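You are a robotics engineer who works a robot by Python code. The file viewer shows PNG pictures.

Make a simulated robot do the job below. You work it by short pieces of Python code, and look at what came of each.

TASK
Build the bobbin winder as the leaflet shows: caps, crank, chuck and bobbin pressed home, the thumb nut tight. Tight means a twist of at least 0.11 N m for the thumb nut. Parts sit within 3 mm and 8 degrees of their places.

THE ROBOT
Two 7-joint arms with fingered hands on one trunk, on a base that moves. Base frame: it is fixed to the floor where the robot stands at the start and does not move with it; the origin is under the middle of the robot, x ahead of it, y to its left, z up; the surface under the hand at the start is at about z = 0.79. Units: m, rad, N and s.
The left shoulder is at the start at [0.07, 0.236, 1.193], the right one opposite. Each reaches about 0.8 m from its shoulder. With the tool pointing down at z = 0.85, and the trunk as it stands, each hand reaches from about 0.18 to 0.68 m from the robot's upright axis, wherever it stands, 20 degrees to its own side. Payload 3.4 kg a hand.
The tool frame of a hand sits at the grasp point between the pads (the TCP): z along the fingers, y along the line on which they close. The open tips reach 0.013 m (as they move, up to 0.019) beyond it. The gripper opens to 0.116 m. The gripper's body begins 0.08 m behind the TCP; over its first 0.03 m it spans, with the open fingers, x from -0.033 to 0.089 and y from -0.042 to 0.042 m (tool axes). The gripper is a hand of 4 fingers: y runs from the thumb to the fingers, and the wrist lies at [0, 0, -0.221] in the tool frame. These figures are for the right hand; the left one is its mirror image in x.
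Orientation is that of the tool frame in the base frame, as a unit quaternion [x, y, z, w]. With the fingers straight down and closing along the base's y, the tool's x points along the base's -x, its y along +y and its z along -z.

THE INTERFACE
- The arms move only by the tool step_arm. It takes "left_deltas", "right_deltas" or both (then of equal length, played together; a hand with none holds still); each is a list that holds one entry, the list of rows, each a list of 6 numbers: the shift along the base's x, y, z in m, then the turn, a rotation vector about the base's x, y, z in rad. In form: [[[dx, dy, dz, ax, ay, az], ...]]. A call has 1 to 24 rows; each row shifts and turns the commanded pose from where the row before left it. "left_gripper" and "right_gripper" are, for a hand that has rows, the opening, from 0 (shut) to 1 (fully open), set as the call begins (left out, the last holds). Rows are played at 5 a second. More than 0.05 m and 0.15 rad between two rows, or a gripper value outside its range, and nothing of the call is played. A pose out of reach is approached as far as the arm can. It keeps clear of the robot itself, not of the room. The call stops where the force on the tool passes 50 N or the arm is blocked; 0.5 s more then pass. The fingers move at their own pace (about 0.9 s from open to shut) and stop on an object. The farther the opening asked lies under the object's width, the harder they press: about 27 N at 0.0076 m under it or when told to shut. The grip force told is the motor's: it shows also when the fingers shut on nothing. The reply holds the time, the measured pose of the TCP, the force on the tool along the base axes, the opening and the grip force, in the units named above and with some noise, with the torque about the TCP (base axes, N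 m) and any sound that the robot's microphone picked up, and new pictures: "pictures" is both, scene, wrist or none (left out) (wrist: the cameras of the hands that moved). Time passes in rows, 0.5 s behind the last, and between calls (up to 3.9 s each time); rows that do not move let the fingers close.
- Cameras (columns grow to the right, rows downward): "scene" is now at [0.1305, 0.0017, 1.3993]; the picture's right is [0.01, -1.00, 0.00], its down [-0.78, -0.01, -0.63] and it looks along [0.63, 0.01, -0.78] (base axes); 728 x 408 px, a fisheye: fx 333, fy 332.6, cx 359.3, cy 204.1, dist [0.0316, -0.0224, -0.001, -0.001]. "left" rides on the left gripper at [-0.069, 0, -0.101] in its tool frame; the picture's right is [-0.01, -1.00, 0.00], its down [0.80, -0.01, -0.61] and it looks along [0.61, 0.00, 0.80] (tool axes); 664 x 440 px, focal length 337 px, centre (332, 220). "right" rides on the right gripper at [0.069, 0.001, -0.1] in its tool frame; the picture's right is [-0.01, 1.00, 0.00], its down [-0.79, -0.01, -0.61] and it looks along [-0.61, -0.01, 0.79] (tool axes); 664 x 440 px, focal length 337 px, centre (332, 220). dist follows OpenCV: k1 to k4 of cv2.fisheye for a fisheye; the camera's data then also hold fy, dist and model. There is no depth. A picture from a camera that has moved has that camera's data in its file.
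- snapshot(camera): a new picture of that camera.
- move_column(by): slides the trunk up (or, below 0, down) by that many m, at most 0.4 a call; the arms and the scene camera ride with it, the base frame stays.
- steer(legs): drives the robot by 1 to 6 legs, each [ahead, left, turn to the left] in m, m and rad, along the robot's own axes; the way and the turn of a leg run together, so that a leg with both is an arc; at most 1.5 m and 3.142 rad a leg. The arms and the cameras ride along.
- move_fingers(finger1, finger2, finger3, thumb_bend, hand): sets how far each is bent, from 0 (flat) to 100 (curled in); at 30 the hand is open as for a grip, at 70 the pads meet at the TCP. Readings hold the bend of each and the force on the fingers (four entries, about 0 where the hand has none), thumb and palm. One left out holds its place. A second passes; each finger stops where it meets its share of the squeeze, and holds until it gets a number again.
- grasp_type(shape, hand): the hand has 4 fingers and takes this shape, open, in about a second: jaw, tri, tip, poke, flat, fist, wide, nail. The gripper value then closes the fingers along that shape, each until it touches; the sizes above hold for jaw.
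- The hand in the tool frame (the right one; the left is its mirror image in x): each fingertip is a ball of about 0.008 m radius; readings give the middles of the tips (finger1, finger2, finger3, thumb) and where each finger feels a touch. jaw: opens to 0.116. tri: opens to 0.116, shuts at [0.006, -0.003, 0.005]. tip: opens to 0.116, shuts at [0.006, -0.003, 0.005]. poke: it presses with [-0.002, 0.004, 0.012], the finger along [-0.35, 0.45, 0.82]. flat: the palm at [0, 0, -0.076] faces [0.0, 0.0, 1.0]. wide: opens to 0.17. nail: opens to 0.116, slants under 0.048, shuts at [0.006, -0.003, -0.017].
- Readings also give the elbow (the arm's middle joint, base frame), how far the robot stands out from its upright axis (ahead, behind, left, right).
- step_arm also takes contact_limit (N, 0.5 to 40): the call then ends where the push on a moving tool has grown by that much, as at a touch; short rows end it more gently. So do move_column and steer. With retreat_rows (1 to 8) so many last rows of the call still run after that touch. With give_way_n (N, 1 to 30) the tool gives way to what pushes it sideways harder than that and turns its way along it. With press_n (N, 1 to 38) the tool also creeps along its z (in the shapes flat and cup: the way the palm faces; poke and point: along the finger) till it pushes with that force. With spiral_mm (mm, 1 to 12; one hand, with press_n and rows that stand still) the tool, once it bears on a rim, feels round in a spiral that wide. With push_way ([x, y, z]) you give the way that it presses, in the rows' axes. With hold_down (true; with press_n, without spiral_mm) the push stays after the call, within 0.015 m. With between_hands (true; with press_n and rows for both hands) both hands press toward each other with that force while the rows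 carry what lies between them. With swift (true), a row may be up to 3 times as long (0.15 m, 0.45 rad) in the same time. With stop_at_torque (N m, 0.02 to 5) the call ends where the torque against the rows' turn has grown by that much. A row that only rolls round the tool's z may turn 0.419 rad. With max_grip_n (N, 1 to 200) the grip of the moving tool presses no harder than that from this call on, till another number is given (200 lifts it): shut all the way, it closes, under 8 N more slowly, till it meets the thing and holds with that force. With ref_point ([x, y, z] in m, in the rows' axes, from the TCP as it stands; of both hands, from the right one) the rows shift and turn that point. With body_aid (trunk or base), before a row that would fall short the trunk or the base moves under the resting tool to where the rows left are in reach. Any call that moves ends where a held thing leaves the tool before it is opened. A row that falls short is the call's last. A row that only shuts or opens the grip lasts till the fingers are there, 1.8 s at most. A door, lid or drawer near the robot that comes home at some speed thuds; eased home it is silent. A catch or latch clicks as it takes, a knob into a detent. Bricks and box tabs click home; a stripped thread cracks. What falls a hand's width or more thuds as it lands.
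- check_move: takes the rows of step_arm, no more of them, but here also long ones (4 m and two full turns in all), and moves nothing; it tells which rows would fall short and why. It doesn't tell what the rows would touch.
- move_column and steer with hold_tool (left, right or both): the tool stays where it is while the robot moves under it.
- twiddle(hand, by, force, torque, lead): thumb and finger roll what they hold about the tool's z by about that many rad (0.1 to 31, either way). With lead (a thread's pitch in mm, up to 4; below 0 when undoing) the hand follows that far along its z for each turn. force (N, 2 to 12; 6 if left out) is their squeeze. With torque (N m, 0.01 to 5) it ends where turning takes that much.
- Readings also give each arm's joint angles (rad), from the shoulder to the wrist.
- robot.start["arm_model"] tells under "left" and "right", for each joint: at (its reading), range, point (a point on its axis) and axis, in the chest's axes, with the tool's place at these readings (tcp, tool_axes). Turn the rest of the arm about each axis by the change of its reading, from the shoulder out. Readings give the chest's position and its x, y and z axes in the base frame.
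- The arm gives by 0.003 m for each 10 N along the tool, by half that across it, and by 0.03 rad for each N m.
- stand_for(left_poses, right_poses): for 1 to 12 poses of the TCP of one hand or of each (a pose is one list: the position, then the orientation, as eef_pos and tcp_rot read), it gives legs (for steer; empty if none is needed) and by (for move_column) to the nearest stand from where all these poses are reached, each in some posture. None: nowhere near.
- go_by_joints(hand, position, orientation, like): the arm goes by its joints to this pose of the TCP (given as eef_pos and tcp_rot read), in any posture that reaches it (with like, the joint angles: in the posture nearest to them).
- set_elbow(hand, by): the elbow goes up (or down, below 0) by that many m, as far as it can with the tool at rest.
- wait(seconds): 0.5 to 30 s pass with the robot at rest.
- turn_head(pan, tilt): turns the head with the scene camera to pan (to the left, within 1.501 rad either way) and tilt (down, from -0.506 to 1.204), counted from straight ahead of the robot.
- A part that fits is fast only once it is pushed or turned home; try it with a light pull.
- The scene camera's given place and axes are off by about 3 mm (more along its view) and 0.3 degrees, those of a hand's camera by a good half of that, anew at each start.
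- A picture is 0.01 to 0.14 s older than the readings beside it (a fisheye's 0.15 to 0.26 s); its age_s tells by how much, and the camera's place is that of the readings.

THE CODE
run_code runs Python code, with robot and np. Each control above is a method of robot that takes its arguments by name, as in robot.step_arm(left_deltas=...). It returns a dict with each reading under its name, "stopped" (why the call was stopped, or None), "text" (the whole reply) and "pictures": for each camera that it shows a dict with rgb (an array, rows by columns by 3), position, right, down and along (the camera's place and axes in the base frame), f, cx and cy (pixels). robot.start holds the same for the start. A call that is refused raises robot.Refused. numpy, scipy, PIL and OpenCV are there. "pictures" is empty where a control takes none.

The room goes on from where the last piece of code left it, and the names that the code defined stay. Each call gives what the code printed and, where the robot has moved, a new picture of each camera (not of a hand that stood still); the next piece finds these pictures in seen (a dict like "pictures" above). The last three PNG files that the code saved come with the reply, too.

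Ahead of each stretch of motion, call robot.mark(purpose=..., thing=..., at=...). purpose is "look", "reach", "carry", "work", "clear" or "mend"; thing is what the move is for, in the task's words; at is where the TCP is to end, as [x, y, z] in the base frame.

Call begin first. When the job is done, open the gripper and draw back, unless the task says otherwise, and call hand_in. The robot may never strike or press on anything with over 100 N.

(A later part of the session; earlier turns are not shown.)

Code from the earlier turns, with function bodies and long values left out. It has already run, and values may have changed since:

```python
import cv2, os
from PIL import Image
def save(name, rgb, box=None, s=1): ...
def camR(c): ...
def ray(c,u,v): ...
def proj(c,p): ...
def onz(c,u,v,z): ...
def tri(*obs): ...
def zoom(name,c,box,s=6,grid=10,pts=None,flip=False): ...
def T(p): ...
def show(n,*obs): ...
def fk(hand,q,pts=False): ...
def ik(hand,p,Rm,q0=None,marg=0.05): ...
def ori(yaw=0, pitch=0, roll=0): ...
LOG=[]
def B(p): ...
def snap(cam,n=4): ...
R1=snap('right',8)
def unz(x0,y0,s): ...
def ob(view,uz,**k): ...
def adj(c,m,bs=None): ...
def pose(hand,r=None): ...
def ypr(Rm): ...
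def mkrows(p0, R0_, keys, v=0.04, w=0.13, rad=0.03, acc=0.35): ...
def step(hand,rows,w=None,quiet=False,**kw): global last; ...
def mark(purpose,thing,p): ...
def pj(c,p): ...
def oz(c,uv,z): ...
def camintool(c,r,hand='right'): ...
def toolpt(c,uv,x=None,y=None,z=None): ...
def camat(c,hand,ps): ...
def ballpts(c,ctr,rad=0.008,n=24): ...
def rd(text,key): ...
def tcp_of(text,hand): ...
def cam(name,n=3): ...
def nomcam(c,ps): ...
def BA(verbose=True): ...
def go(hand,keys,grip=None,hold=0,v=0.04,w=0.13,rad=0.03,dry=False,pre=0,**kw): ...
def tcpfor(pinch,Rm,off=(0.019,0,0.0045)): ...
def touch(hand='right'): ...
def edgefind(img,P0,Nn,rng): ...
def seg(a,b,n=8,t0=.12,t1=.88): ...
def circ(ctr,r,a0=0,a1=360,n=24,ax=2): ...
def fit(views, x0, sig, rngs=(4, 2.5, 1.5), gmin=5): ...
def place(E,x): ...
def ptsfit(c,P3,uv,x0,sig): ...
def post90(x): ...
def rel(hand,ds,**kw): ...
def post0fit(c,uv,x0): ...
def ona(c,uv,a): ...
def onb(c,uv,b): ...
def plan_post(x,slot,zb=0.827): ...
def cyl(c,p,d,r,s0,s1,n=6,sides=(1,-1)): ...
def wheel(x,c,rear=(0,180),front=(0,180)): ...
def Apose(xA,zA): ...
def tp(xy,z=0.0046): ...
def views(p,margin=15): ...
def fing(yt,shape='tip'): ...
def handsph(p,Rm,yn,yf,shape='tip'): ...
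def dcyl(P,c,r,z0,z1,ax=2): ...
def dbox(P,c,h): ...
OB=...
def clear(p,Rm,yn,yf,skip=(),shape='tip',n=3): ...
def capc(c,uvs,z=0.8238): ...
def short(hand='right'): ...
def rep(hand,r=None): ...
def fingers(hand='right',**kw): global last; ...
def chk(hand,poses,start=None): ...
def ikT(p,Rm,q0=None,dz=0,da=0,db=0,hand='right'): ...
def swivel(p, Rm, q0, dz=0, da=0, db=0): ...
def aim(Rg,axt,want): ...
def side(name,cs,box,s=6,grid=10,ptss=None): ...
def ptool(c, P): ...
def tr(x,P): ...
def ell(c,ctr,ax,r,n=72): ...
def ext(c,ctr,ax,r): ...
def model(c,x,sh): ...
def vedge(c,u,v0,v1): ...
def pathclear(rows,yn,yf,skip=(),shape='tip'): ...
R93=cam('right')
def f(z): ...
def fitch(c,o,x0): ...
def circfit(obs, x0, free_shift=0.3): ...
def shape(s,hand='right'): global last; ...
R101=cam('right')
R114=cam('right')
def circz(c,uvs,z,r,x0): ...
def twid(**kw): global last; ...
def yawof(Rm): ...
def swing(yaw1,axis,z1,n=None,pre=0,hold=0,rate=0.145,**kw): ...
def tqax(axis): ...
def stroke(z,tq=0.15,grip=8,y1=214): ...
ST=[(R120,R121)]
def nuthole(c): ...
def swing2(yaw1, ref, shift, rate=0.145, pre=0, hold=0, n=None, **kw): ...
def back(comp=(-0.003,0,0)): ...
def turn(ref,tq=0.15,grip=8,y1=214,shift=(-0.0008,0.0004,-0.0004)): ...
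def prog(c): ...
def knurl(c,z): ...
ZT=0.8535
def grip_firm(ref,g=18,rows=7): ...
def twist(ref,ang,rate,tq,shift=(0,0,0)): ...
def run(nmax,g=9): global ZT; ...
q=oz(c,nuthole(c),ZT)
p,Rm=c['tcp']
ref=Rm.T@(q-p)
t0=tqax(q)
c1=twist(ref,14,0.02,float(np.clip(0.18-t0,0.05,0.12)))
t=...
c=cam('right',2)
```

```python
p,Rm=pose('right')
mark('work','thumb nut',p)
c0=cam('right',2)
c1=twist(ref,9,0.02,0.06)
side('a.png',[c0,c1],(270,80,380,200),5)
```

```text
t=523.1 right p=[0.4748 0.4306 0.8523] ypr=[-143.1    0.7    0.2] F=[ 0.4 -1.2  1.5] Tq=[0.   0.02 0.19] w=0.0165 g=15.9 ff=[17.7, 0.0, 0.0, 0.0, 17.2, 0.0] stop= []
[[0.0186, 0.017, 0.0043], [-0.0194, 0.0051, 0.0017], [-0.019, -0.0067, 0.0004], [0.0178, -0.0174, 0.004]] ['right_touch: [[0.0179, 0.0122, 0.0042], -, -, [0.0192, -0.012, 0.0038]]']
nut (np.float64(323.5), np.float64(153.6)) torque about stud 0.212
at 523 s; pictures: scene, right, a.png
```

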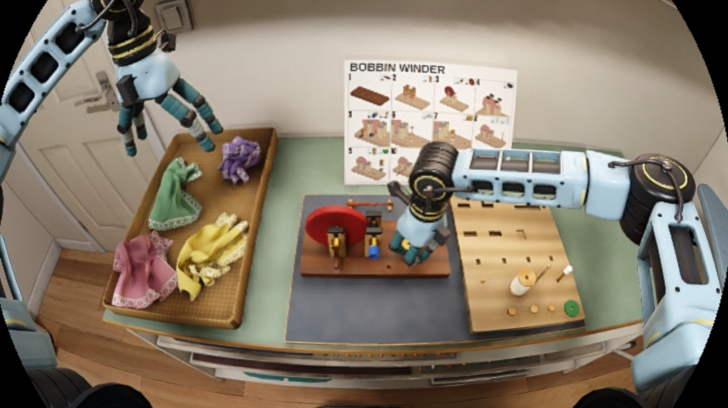

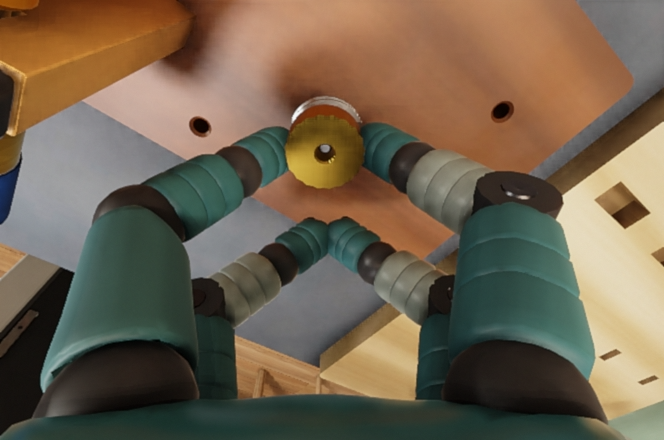

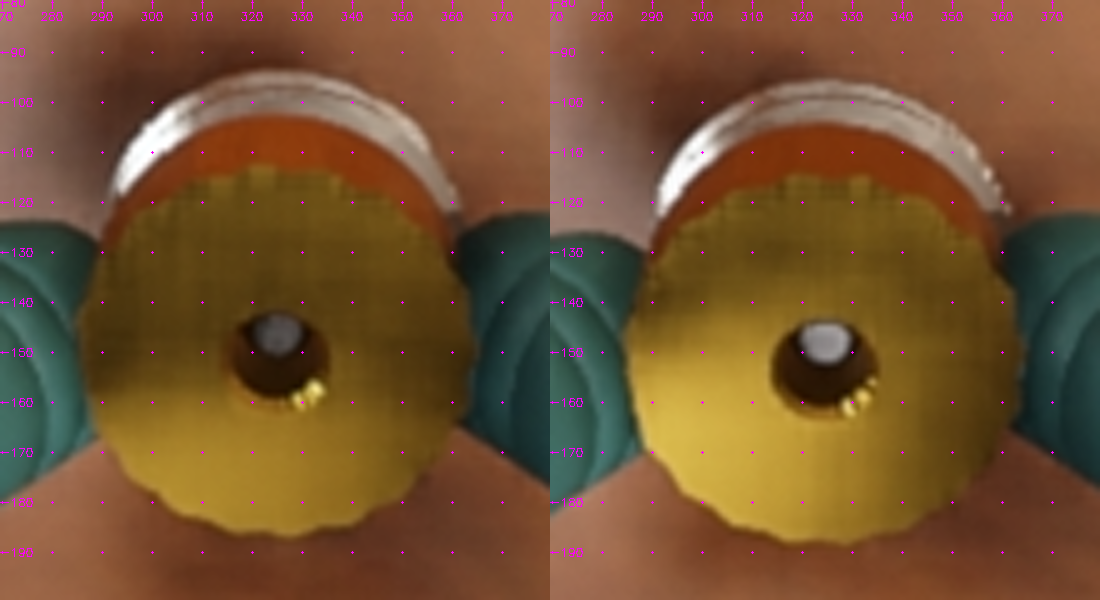

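```python
print(views((0.411,0.1122,0.86)))
print(views((0.4125,0.1715,0.87)))
for k in ['L0','L1','L2','L3','R0','R1','R2','R3','R4','R5','R6','R7','R8']:
    v=globals()[k]; print(k,np.round(T(v['position']),3),np.round(T(v['along']),2))
ims=[cv2.resize(globals()[k]['rgb'],(332,220)) for k in ['L0','L1','L2','L3','R0','R1','R2','R3','R4','R5','R6','R7']]
Image.fromarray(np.concatenate([np.concatenate(ims[i*4:i*4+4],1) for i in range(3)],0)).save('a.png')
```

```text
[('R93', [534, 217], 0.236, [0.604, 0.23, 0.929]), ('R94', [551, 269], 0.229, [0.603, 0.231, 0.897]), ('R95', [551, 269], 0.229, [0.603, 0.231, 0.897]), ('R101', [455, 336], 0.148, [0.528, 0.158, 0.937]), ('R104', [467, 361], 0.14, [0.525, 0.158, 0.925]), ('R109', [601, 376], 0.195, [0.556, 0.006, 0.933]), ('R111', [615, 399], 0.192, [0.556, 0.005, 0.924]), ('R114', [628, 377], 0.263, [0.547, 0.316, 0.955])]
[('R74', [113, 95], 0.121, [0.384, 0.235, 0.969]), ('R75', [28, 166], 0.092, [0.382, 0.233, 0.93]), ('R76', [68, 139], 0.102, [0.382, 0.234, 0.944]), ('R93', [438, 233], 0.209, [0.604, 0.23, 0.929]), ('R94', [448, 288], 0.201, [0.603, 0.231, 0.897]), ('R95', [448, 288], 0.201, [0.603, 0.231, 0.897]), ('R101', [302, 361], 0.134, [0.528, 0.158, 0.937]), ('R104', [299, 390], 0.126, [0.525, 0.158, 0.925]), ('R114', [545, 379], 0.215, [0.547, 0.316, 0.955])]
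L0 [0.38  0.455 1.241] [-0.56 -0.24 -0.79]
L1 [0.55  0.804 1.24 ] [-0.61 -0.   -0.79]
L2 [0.55  0.803 1.241] [-0.61 -0.   -0.79]
L3 [0.549 0.804 1.242] [-0.61 -0.   -0.79]
R0 [0.499 0.07  1.192] [ 0.56  0.23 -0.8 ]
R1 [0.502 0.4   1.193] [ 0.6  -0.01 -0.8 ]
R2 [0.538 0.229 1.025] [ 0.01  0.61 -0.8 ]
R3 [0.534 0.228 0.985] [ 0.01  0.61 -0.79]
R4 [0.534 0.228 0.985] [ 0.01  0.61 -0.79]
R5 [0.533 0.226 1.024] [ 0.02  0.61 -0.8 ]
R6 [0.537 0.246 0.974] [ 0.01  0.61 -0.79]
R7 [0.536 0.247 1.01 ] [ 0.01  0.61 -0.79]
R8 [0.488 0.534 0.996] [-0.   0.6 -0.8]
at 523 s; pictures: a.png
```

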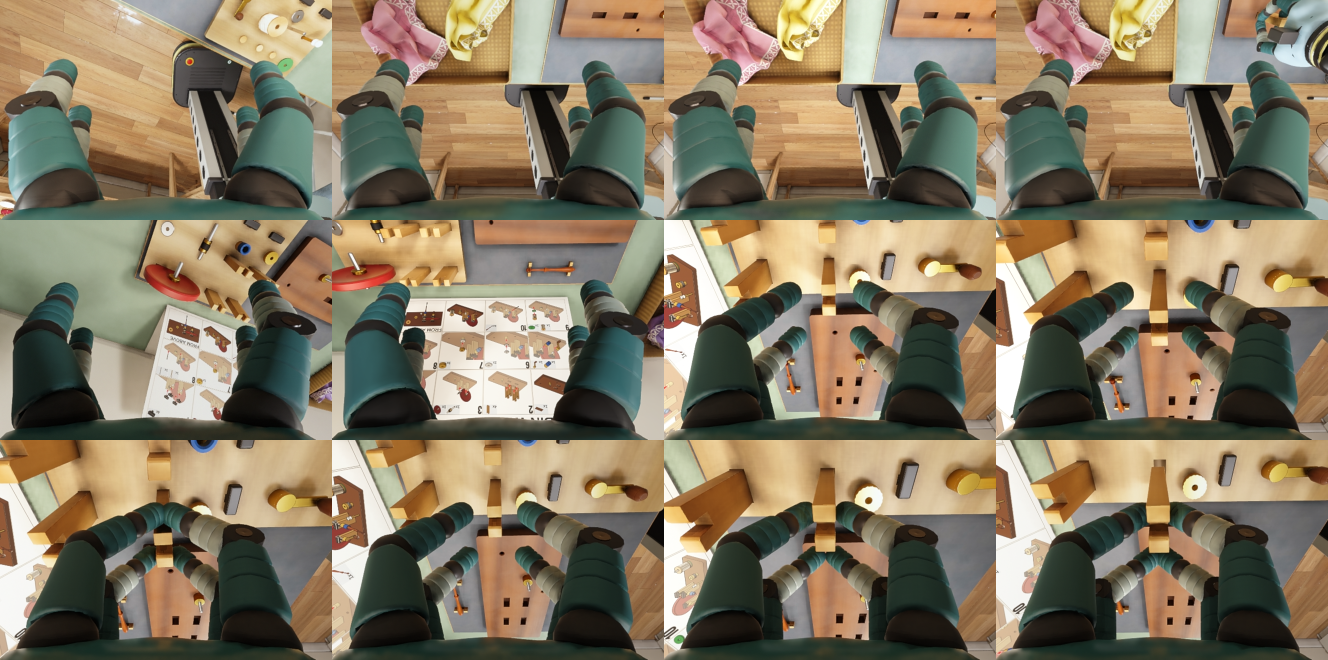

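```python
zoom('a.png',R1,(130,140,490,400),4,0,flip=True)
zoom('b.png',R101,(230,200,560,440),4,20)
zoom('c.png',R93,(380,130,600,300),5,20)
print(views((0.75,0.35,0.9))[:40])
```

```text
[('R10', [429, 340], 0.222, [0.569, 0.296, 1.016]), ('R11', [426, 338], 0.22, [0.571, 0.3, 1.017]), ('R14', [104, 331], 0.243, [0.614, 0.185, 1.014]), ('R15', [96, 338], 0.237, [0.615, 0.188, 1.008]), ('R55', [178, 386], 0.351, [0.609, 0.063, 1.044]), ('R65', [52, 399], 0.382, [0.477, 0.584, 1.029]), ('R72', [132, 391], 0.344, [0.48, 0.517, 1.032])]
at 523 s; pictures: a.png, b.png, c.png
```

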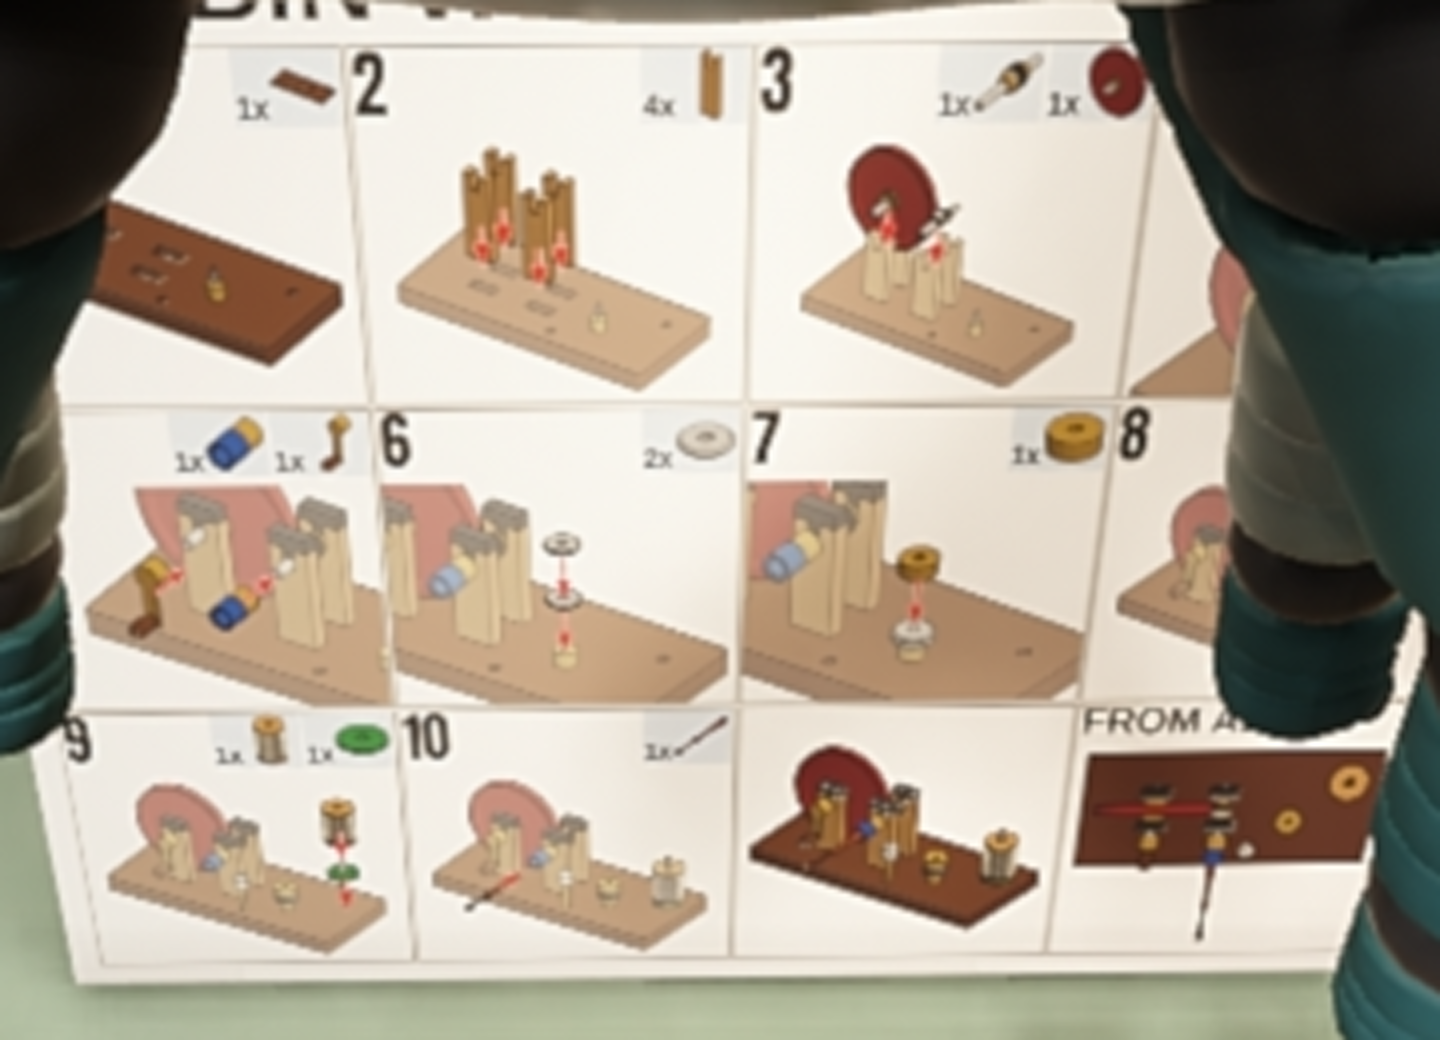

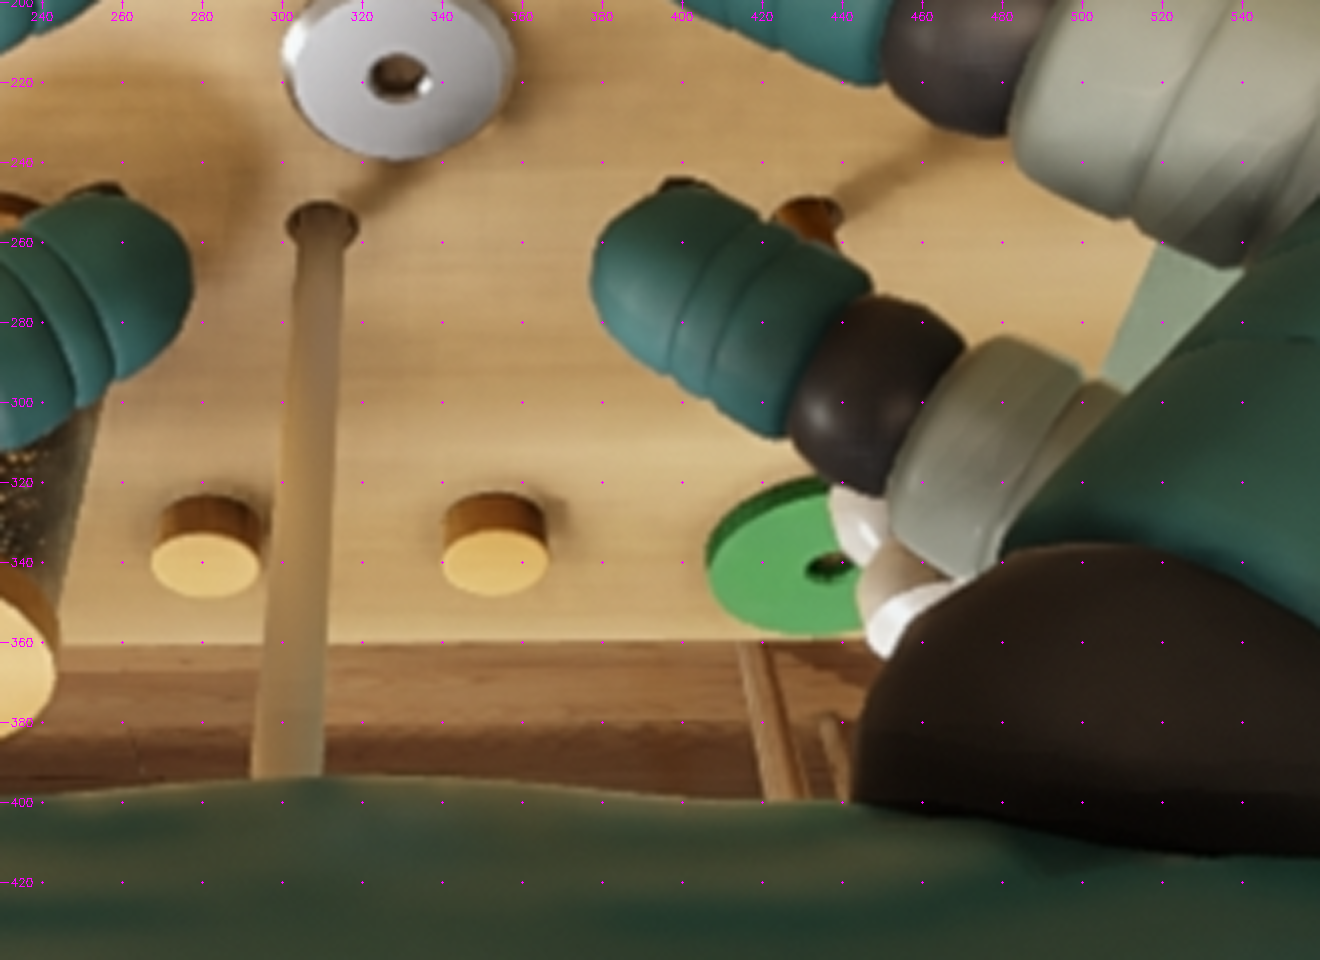

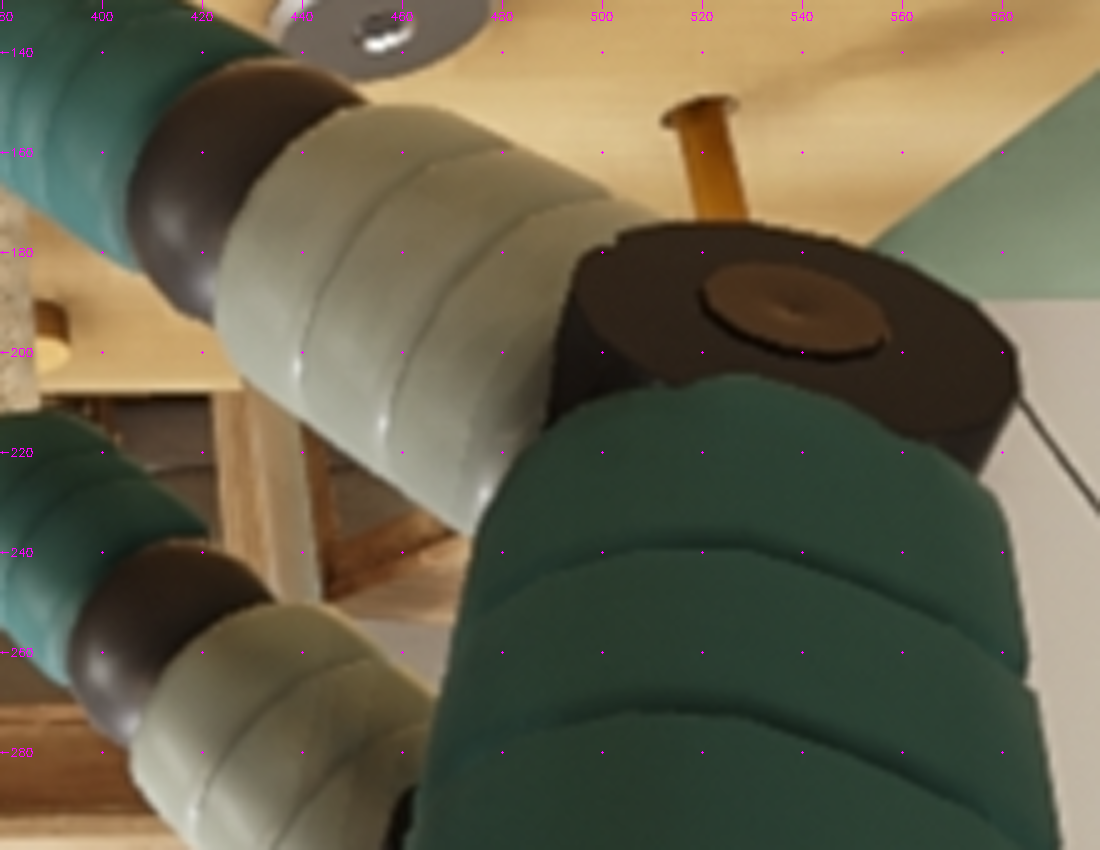

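```python
S=cam('scene',6)
zoom('a.png',S,(490,245,600,330),10,10)
zoom('b.png',R101,(400,230,520,380),7,10,pts=[pj(R101,(0.411,0.1122,z)) for z in (0.815,0.85,0.855,0.86,0.865,0.87)])
zoom('c.png',R114,(480,240,664,440),5,10,pts=[pj(R114,(0.411,0.1122,z)) for z in (0.815,0.85,0.855,0.86,0.865,0.87)])
```

```text
at 523 s; pictures: a.png, b.png, c.png
```

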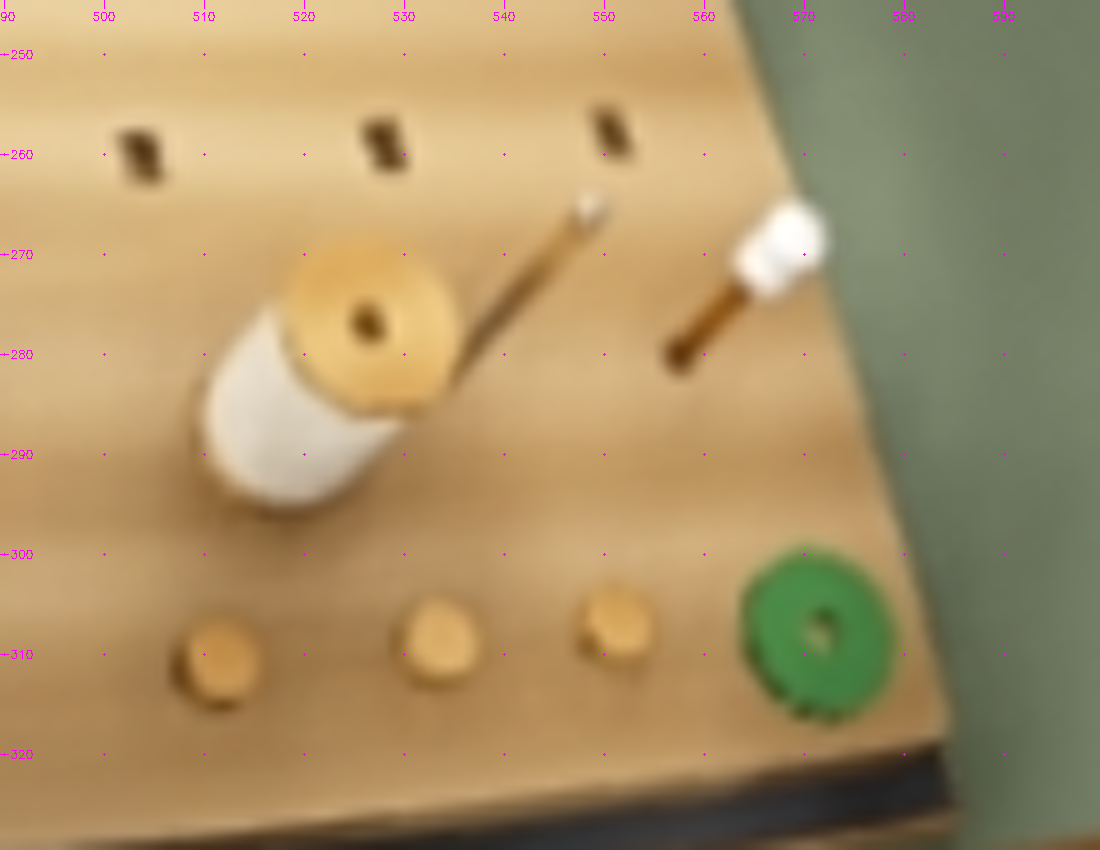

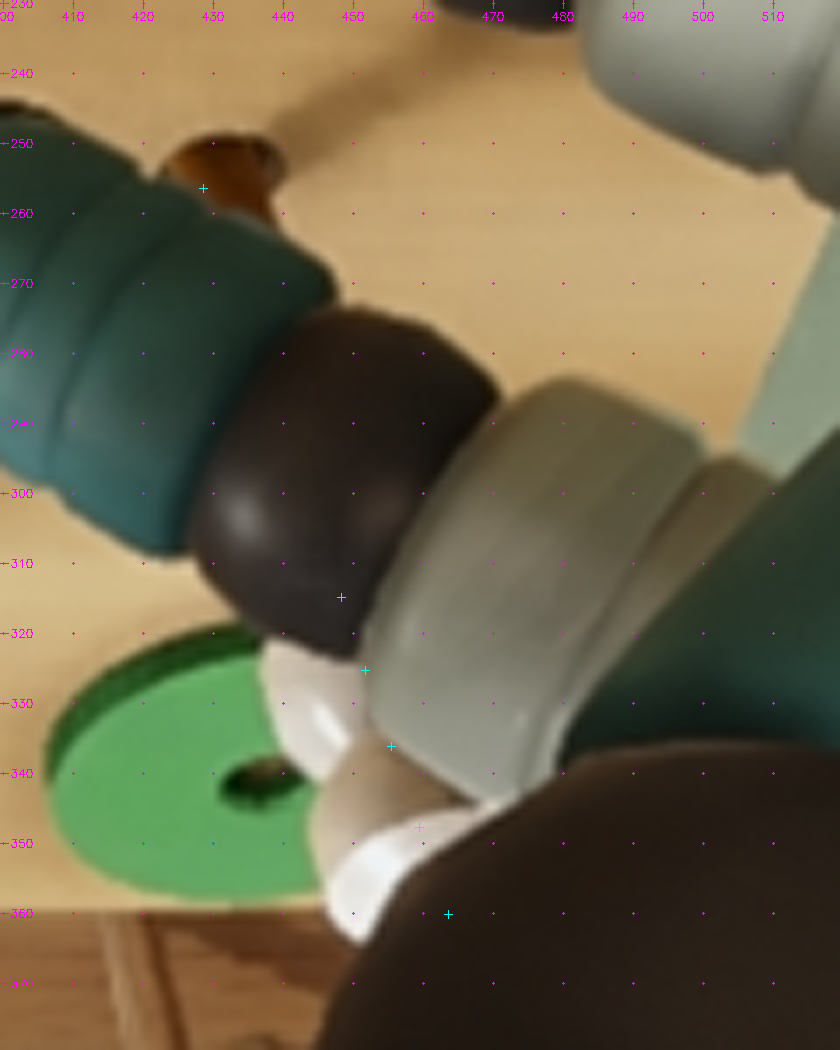

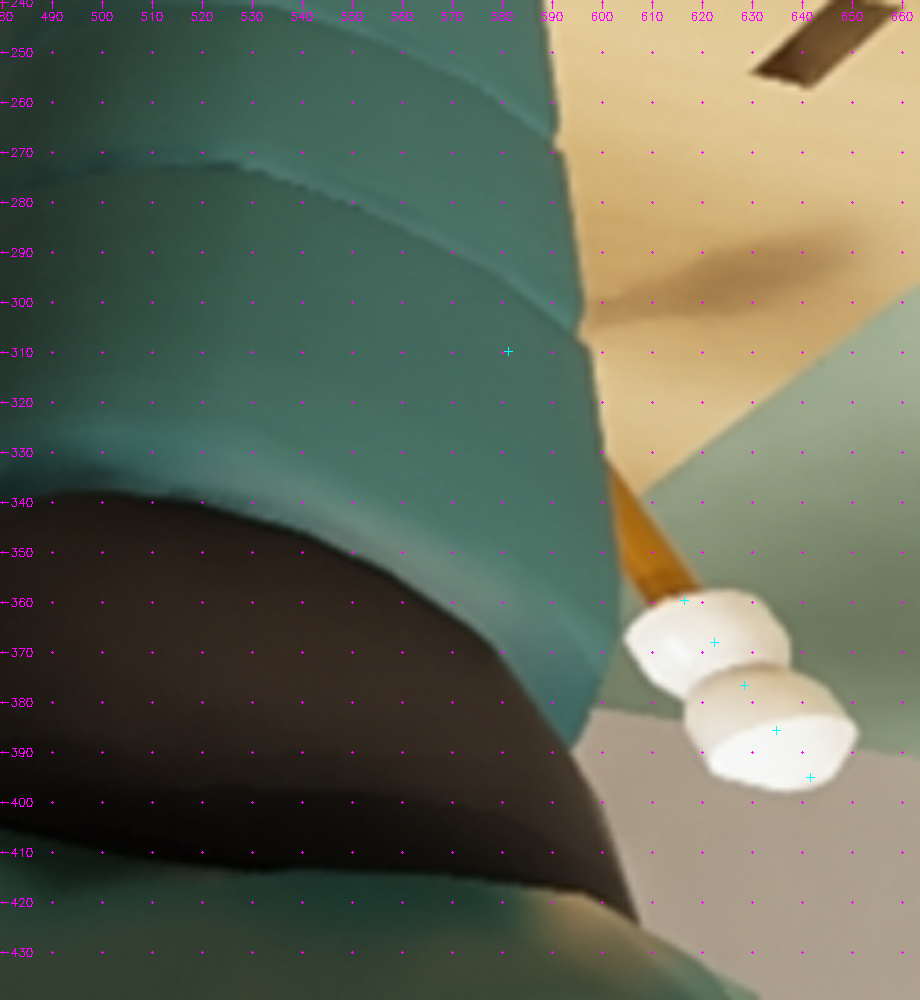

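```python
OB['nut']=(dcyl,((0.4906,0.441),0.013,0.833,0.853))
fh=np.array([0.458,0.480]); bh=np.array([0.5325,0.3872])
for yaw in range(210,321,10):
    Rm=ori(yaw); p=tcpfor((*fh,0.864),Rm)
    print(yaw,clear(p,Rm,0.013,0.007,n=2),clear(p,Rm,0.02,0.02,n=2))
for yaw in (240,255,270,285):
    Rm=ori(yaw); print(yaw); chk('right',[(tcpfor((0.411,0.1122,0.8605),Rm),Rm)])
```

```text
210 [(-10.3, 'chuck', 'near-'), (11.8, 'saxle', 'near-')] [(-8.4, 'chuck', 'near-'), (13.7, 'nut', 'near+')]
220 [(-6.2, 'chuck', 'near-'), (16.0, 'saxle', 'near-')] [(-4.1, 'chuck', 'near-'), (13.3, 'nut', 'near+')]
230 [(-1.7, 'chuck', 'near-'), (19.6, 'nut', 'near+')] [(0.4, 'chuck', 'near-'), (13.7, 'nut', 'near+')]
240 [(2.9, 'chuck', 'near-'), (18.2, 's4', 'near+')] [(5.0, 'chuck', 'near-'), (14.9, 'nut', 'near+')]
250 [(7.4, 'chuck', 'near-'), (15.5, 's4', 'near+')] [(9.6, 'chuck', 'near-'), (10.1, 'nut', 'far+')]
260 [(11.7, 'chuck', 'near-'), (11.7, 's4', 'near+')] [(5.1, 'nut', 'far+'), (12.5, 's4', 'near+')]
270 [(5.3, 's4', 'near+'), (9.0, 'nut', 'far+')] [(3.3, 'nut', 'far+'), (6.6, 's4', 'near+')]
280 [(-1.5, 's4', 'near+'), (5.0, 'nut', 'far+')] [(-0.0, 's4', 'near+'), (3.3, 'nut', 'far+')]
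290 [(-8.2, 's4', 'near+'), (1.0, 'roller', 'near+')] [(-6.8, 's4', 'near+'), (-1.2, 'roller', 'near+')]
300 [(-13.3, 's4', 'near+'), (-2.6, 'roller', 'near+')] [(-12.4, 's4', 'near+'), (-6.4, 'roller', 'near+')]
310 [(-16.6, 's4', 'near+'), (-4.7, 'chuck', 'near+')] [(-15.7, 's4', 'near+'), (-6.6, 'roller', 'near+')]
320 [(-15.1, 's4', 'near+'), (-9.4, 'chuck', 'near+')] [(-17.2, 's4', 'near+'), (-9.1, 'saxle', 'near+')]
240
every row is in reach
255
every row is in reach
270
every row is in reach
285
right hand would fall short: row 1 (row 1: joint 7 at its end (1 is at the shoulder); short by 0.008 m and 0.035 rad; another posture of the arm reaches the last pose; with body_aid the robot looks for a place from which the rows are in reach)
at 523 s; pictures: scene
```

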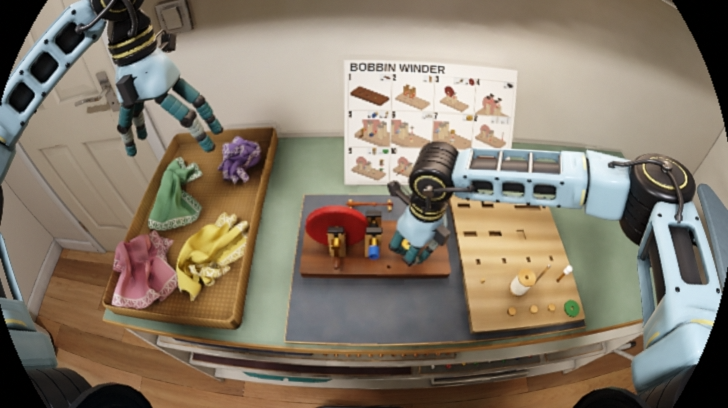

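```python
p,Rm=pose('right')
Rg=ori(240); gp=np.array([0.411,0.1122,0.8605])
hov=tcpfor(gp+[0,0,0.022],Rg)
keys=[(p+[0,0,0.085],None),(hov+[0,0,0.045],Rg),(hov,Rg,0.02)]
rows=go('right',keys,dry=True,pre=2)
pathclear(rows,0.024,0.024,skip=('nut','discs','stud'))
print(clear(tcpfor(gp,Rg),Rg,0.024,0.024),clear(tcpfor(gp,Rg),Rg,0.013,0.007))
```

```text
17 every row is in reach
right fingertips at the last pose, as now bent (base frame): [[0.432, -0.072, 0.882], [0.395, -0.085, 0.885], [0.388, -0.076, 0.886], [0.411, -0.045, 0.882]]
[(8.2, 'chuck', 'near-', 0), (12.8, 'guide', 'near-', 16), (14.9, 's4', 'near-', 3), (34.2, 'pin', 'near-', 12), (57.6, 'spool', 'far-', 9)]
[(9.3, 'guide', 'near+'), (34.4, 'felt', 'far-'), (40.7, 'pin', 'near-')] [(-1.7, 'guide', 'near+'), (39.4, 'pin', 'near-'), (41.5, 'felt', 'far-')]
at 523 s; pictures: scene
```

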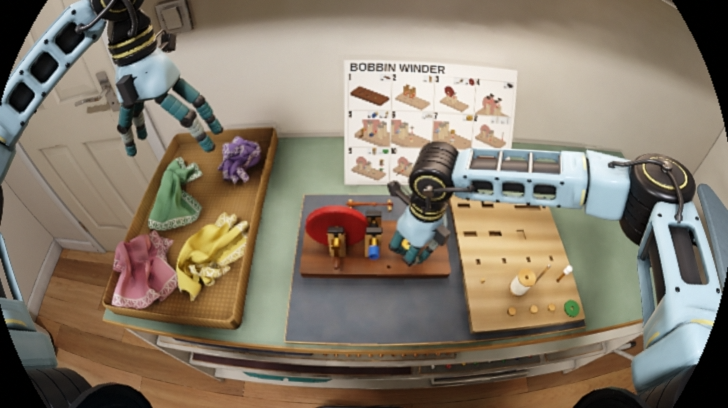

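```python
p,Rm=pose('right')
mark('clear','thumb nut',p+[0,0,0.045])
go('right',[(p+[0,0,0.045],None)],grip=0.033,pre=3)
p1,_=pose('right')
mark('reach','thread guide',tcpfor(gp,Rg))
go('right',[(p1+[0,-0.03,0.035],None),(hov+[0,0,0.045],Rg),(hov,Rg,0.02)],grip=0.033)
R122=cam('right',3)
zoom('a.png',R122,(250,80,410,240),6,10,pts=[pj(R122,(0.411,0.1122,z)) for z in (0.815,0.852,0.8605,0.869)])
```

```text
t=525.7 right p=[0.4755 0.4293 0.8967] ypr=[-143.3    0.7    0.2] F=[-0.4  0.1 -1.2] Tq=[-0.02 -0.02 -0.01] w=0.0333 g=0.1 ff=[0.1, 0.0, 0.1, 0.1, 0.1, 0.1] stop= []
t=529.5 right p=[0.401  0.0961 0.8857] ypr=[-120.2   -0.1    0.1] F=[-0.8 -0.7 -0.9] Tq=[-0.02  0.02 -0.01] w=0.0333 g=0.0 ff=[0.0, 0.0, 0.1, 0.0, 0.0, 0.0] stop= []
at 529 s; pictures: scene, right, a.png
```

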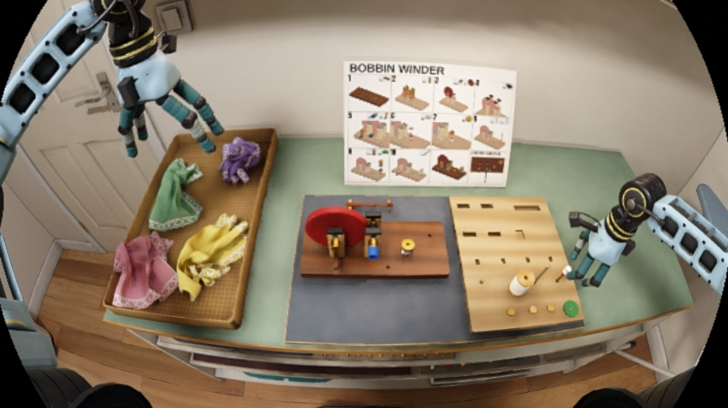

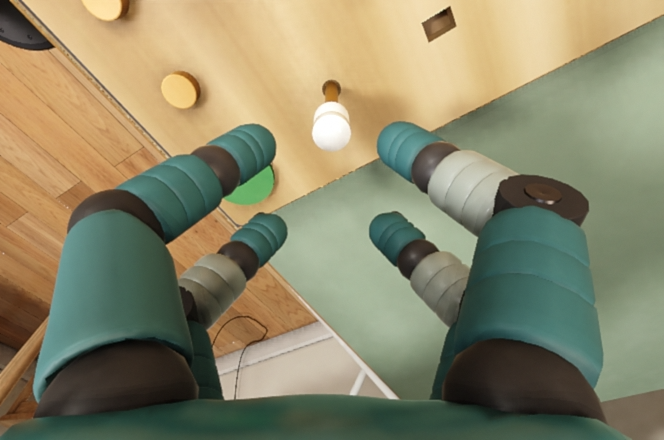

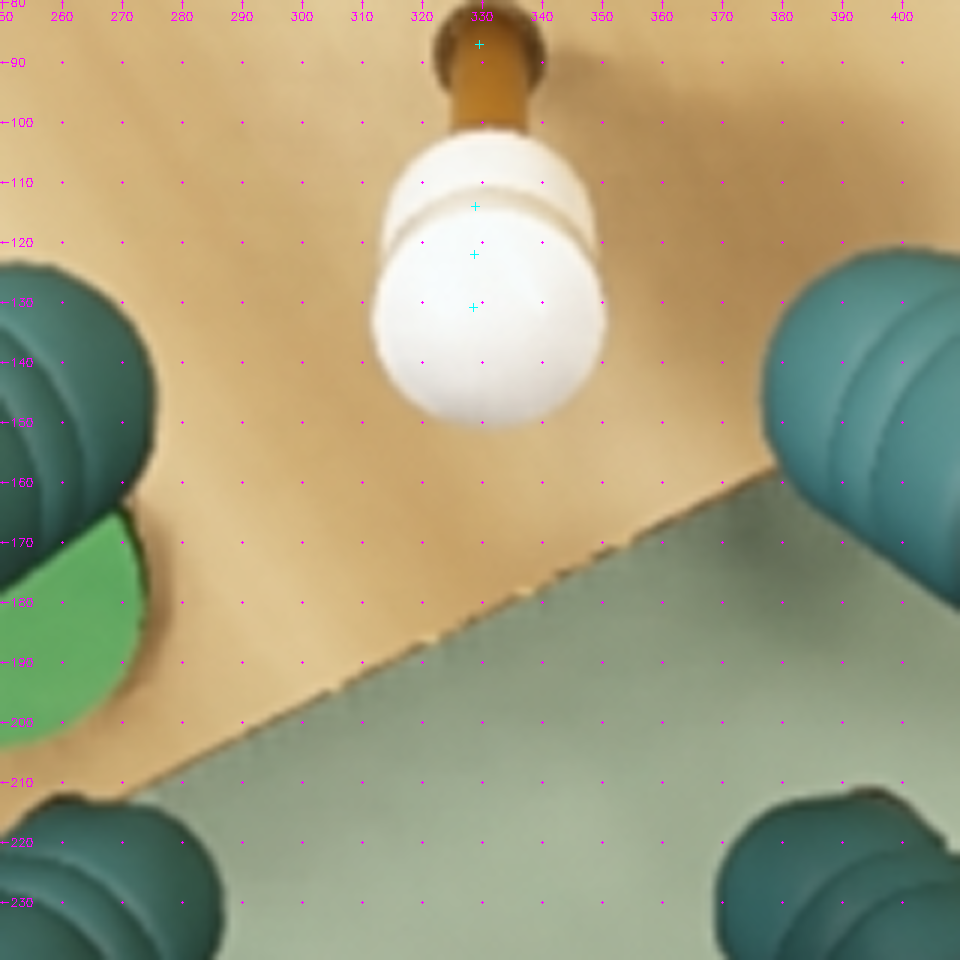

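```python
print('hole',oz(R122,(331.2,88.8),0.815))
t=T(tri((R122,331.2,132.6),(R114,635.8,390.3))); print('top',t)
print('low',T(tri((R122,331.2,118.5),(R114,621,368))))
for z in (0.866,0.868,0.870): print(z,oz(R122,(331.2,132.6),z),np.linalg.norm(oz(R122,(311.7,132.6),z)-oz(R122,(350.7,132.6),z)))
print('rod',np.linalg.norm(oz(R122,(325.2,96),0.826)-oz(R122,(337.5,96),0.826)),'hole',np.linalg.norm(oz(R122,(322,88.8),0.815)-oz(R122,(340.4,88.8),0.815)))
S=cam('scene',8); zoom('a.png',S,(335,55,525,195),7,0)
zoom('b.png',S,(290,190,460,290),7,0)
touch()
```

```text
hole [0.4113 0.1109 0.815 ]
Traceback (most recent call last):
  File "code204", line 2, in <module>
    t=T(tri((R122,331.2,132.6),(R114,635.8,390.3))); print('top',t)
  File "code3", line 3, in T
    def T(p): p=np.asarray(p); return np.array([p@E1,p@E2,p[2]])
                ~~~~~~~~~~^^^
ValueError: setting an array element with a sequence. The requested array has an inhomogeneous shape after 1 dimensions. The detected shape was (2,) + inhomogeneous part.
at 529 s; pictures: none, as the robot has not moved
```

```python
r_=tri((R122,331.2,132.6),(R114,635.8,390.3)); print('top',T(r_[0]),r_[1])
r_=tri((R122,331.2,118.5),(R114,621,368)); print('low',T(r_[0]),r_[1])
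for z in (0.866,0.868,0.870): print(z,oz(R122,(331.2,132.6),z),np.linalg.norm(oz(R122,(311.7,132.6),z)-oz(R122,(350.7,132.6),z)))
print('rod',np.linalg.norm(oz(R122,(325.2,96),0.826)-oz(R122,(337.5,96),0.826)),'hole',np.linalg.norm(oz(R122,(322,88.8),0.815)-oz(R122,(340.4,88.8),0.815)))
S=cam('scene',8); zoom('a.png',S,(335,55,525,195),7,0)
zoom('b.png',S,(290,190,460,290),7,0)
touch()
```

```text
top [0.4102 0.1108 0.8666] [[-2.8, -0.2], [2.2, -0.6]]
low [0.4107 0.1113 0.8545] [[-2.0, -0.1], [1.6, -0.5]]
0.866 [0.4109 0.11   0.866 ] 0.014472437810476258
0.868 [0.4113 0.1107 0.868 ] 0.014229528431590125
0.87 [0.4117 0.1114 0.87  ] 0.013986619052703977
rod 0.0057023710915368704 hole 0.009005391313949156
[[0.019, 0.0256, 0.0056], [-0.0192, 0.0248, 0.004], [-0.0183, -0.0248, 0.0053], [0.0185, -0.0253, 0.0044]] []
at 529 s; pictures: a.png, b.png
```

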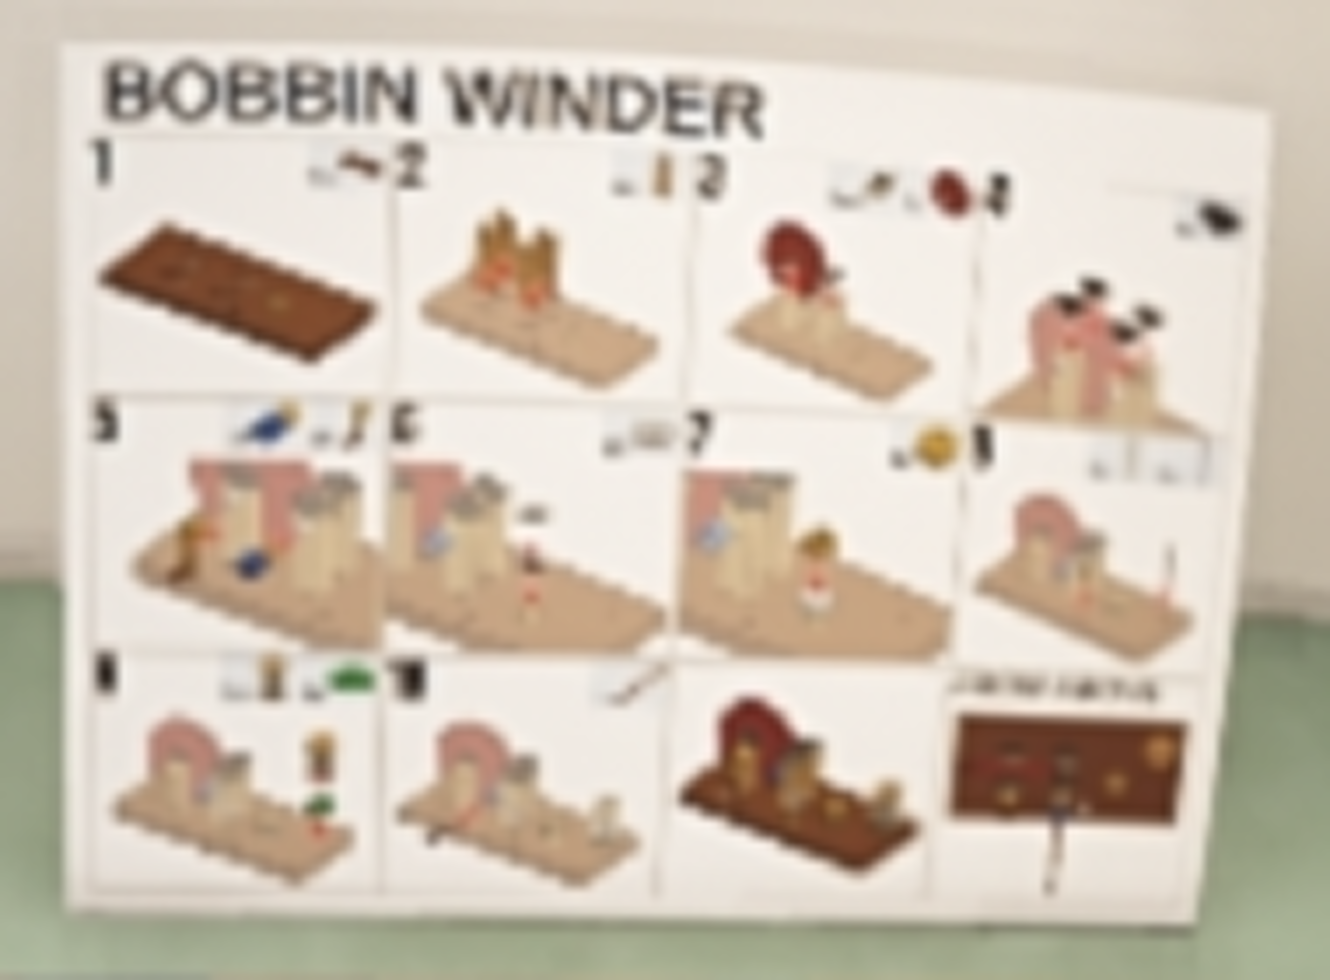

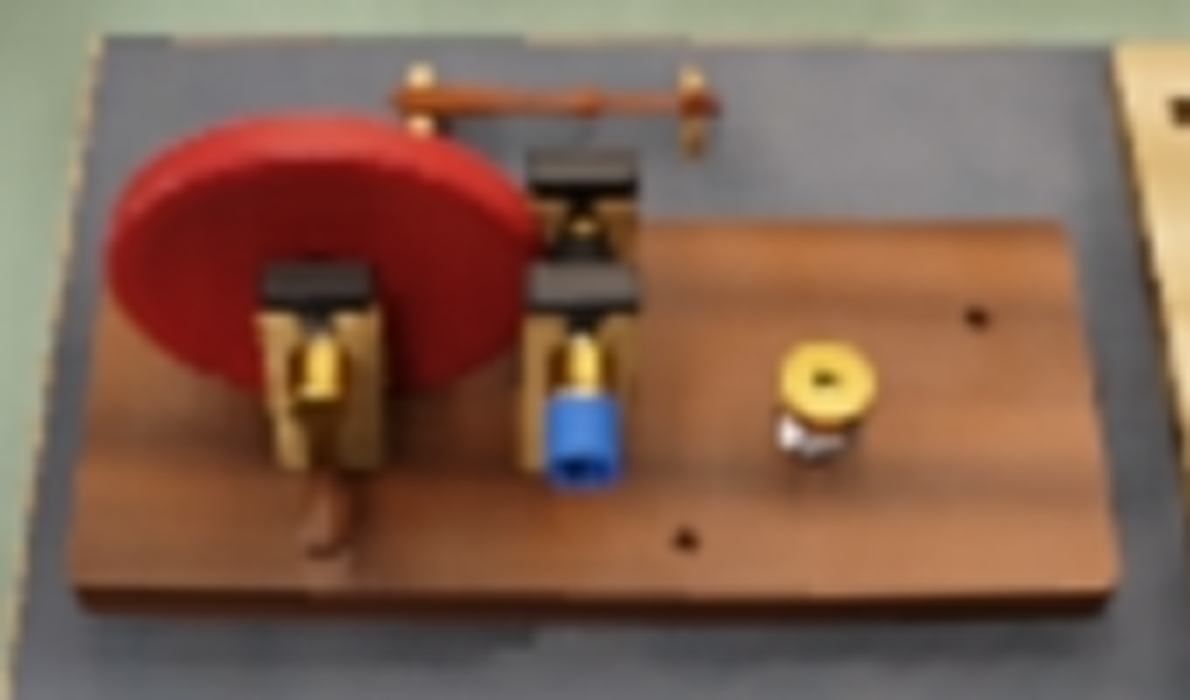

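```python
gp=np.array([0.4113,0.1108,0.8608])
p,Rm=R122['tcp']
tg=tcpfor(gp,Rm); print(tg-p)
go('right',[(pose('right')[0]+(tg-p),None,0.01)])
R123=cam('right',3)
zoom('a.png',R123,(250,80,410,240),6,10,pts=[pj(R123,(0.4113,0.1108,z)) for z in (0.815,0.855,0.8605,0.868)])
```

```text
[ 0.0007 -0.0018 -0.0204]
t=530.6 right p=[0.4012 0.095  0.866 ] ypr=[-120.3   -0.1    0.1] F=[-0.2  0.1 -0.5] Tq=[0.   0.   0.02] w=0.0333 g=0.1 ff=[0.1, 0.0, 0.1, 0.0, 0.1, 0.0] stop= []
at 531 s; pictures: scene, right, a.png
```

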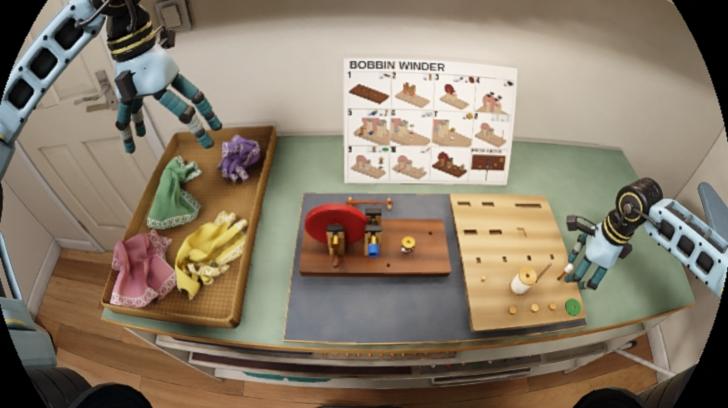

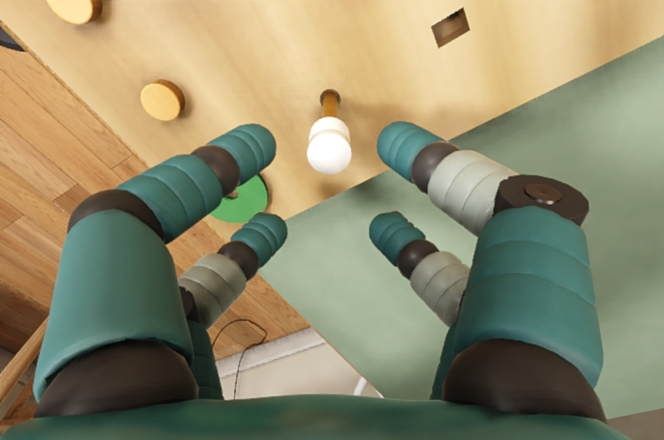

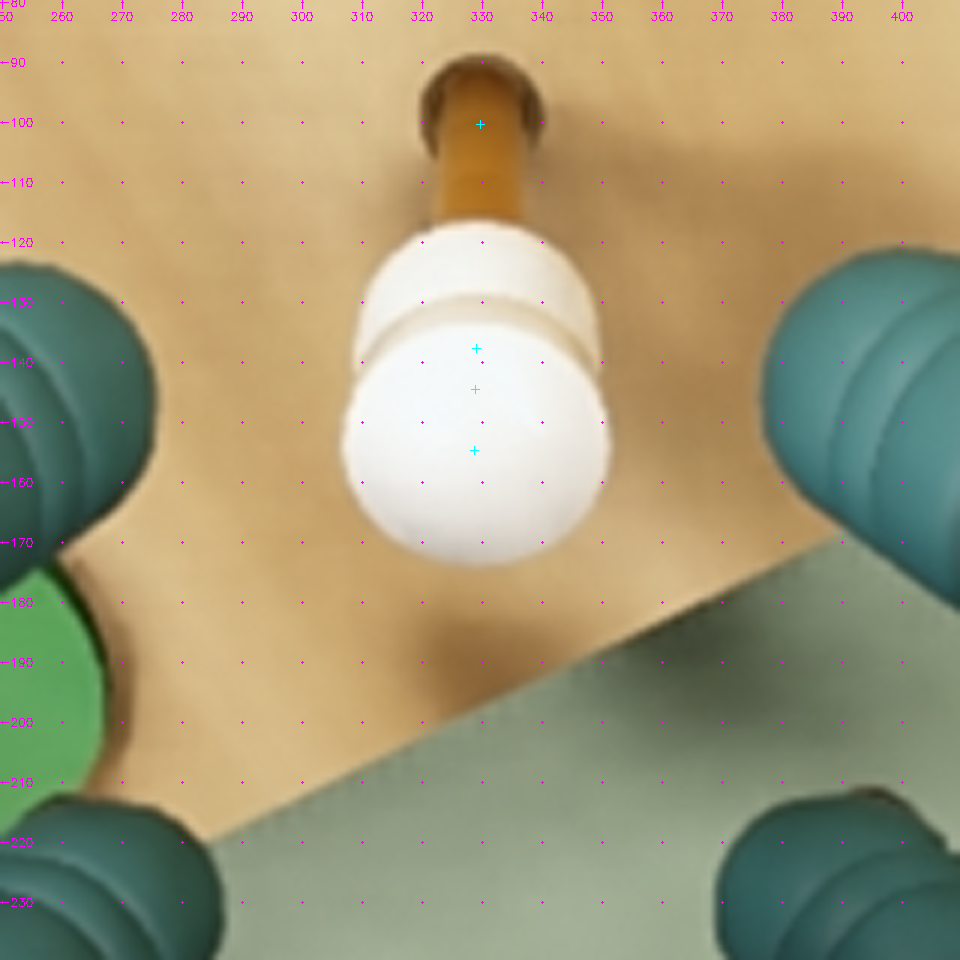

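```python
p,Rm=R123['tcp']
for uv,z in (((330,98.5),0.815),((329.1,153.5),0.868)):
    q=oz(R123,uv,z); print(q,Rm.T@(q-p))
d=Rm@np.array([0.0004,0.0007,0])
rel('right',[d]+[[0,0,0]]*6,w=0,max_grip_n=12); touch()
R124=cam('right',3)
side('a.png',[R123,R124],(280,80,380,190),6)
```

```text
[0.4119 0.1114 0.815 ] [0.0195 0.0011 0.051 ]
[0.4116 0.111  0.868 ] [ 0.0191  0.001  -0.002 ]
t=532.9 right p=[0.4016 0.0957 0.8665] ypr=[-120.2   -0.1    0.1] F=[ 0.  -0.1  0.7] Tq=[-0.04  0.02  0.02] w=0.0045 g=12.3 ff=[11.0, 0.0, 0.0, 0.0, 10.9, 0.0] stop= []
[[0.0193, 0.0114, 0.0049], [-0.0192, 0.0072, 0.0041], [-0.0187, -0.0043, 0.0044], [0.0189, -0.0104, 0.0043]] ['right_touch: [[0.0189, 0.0076, 0.0049], -, -, [0.0179, -0.0054, 0.0047]]']
at 533 s; pictures: scene, right, a.png
```

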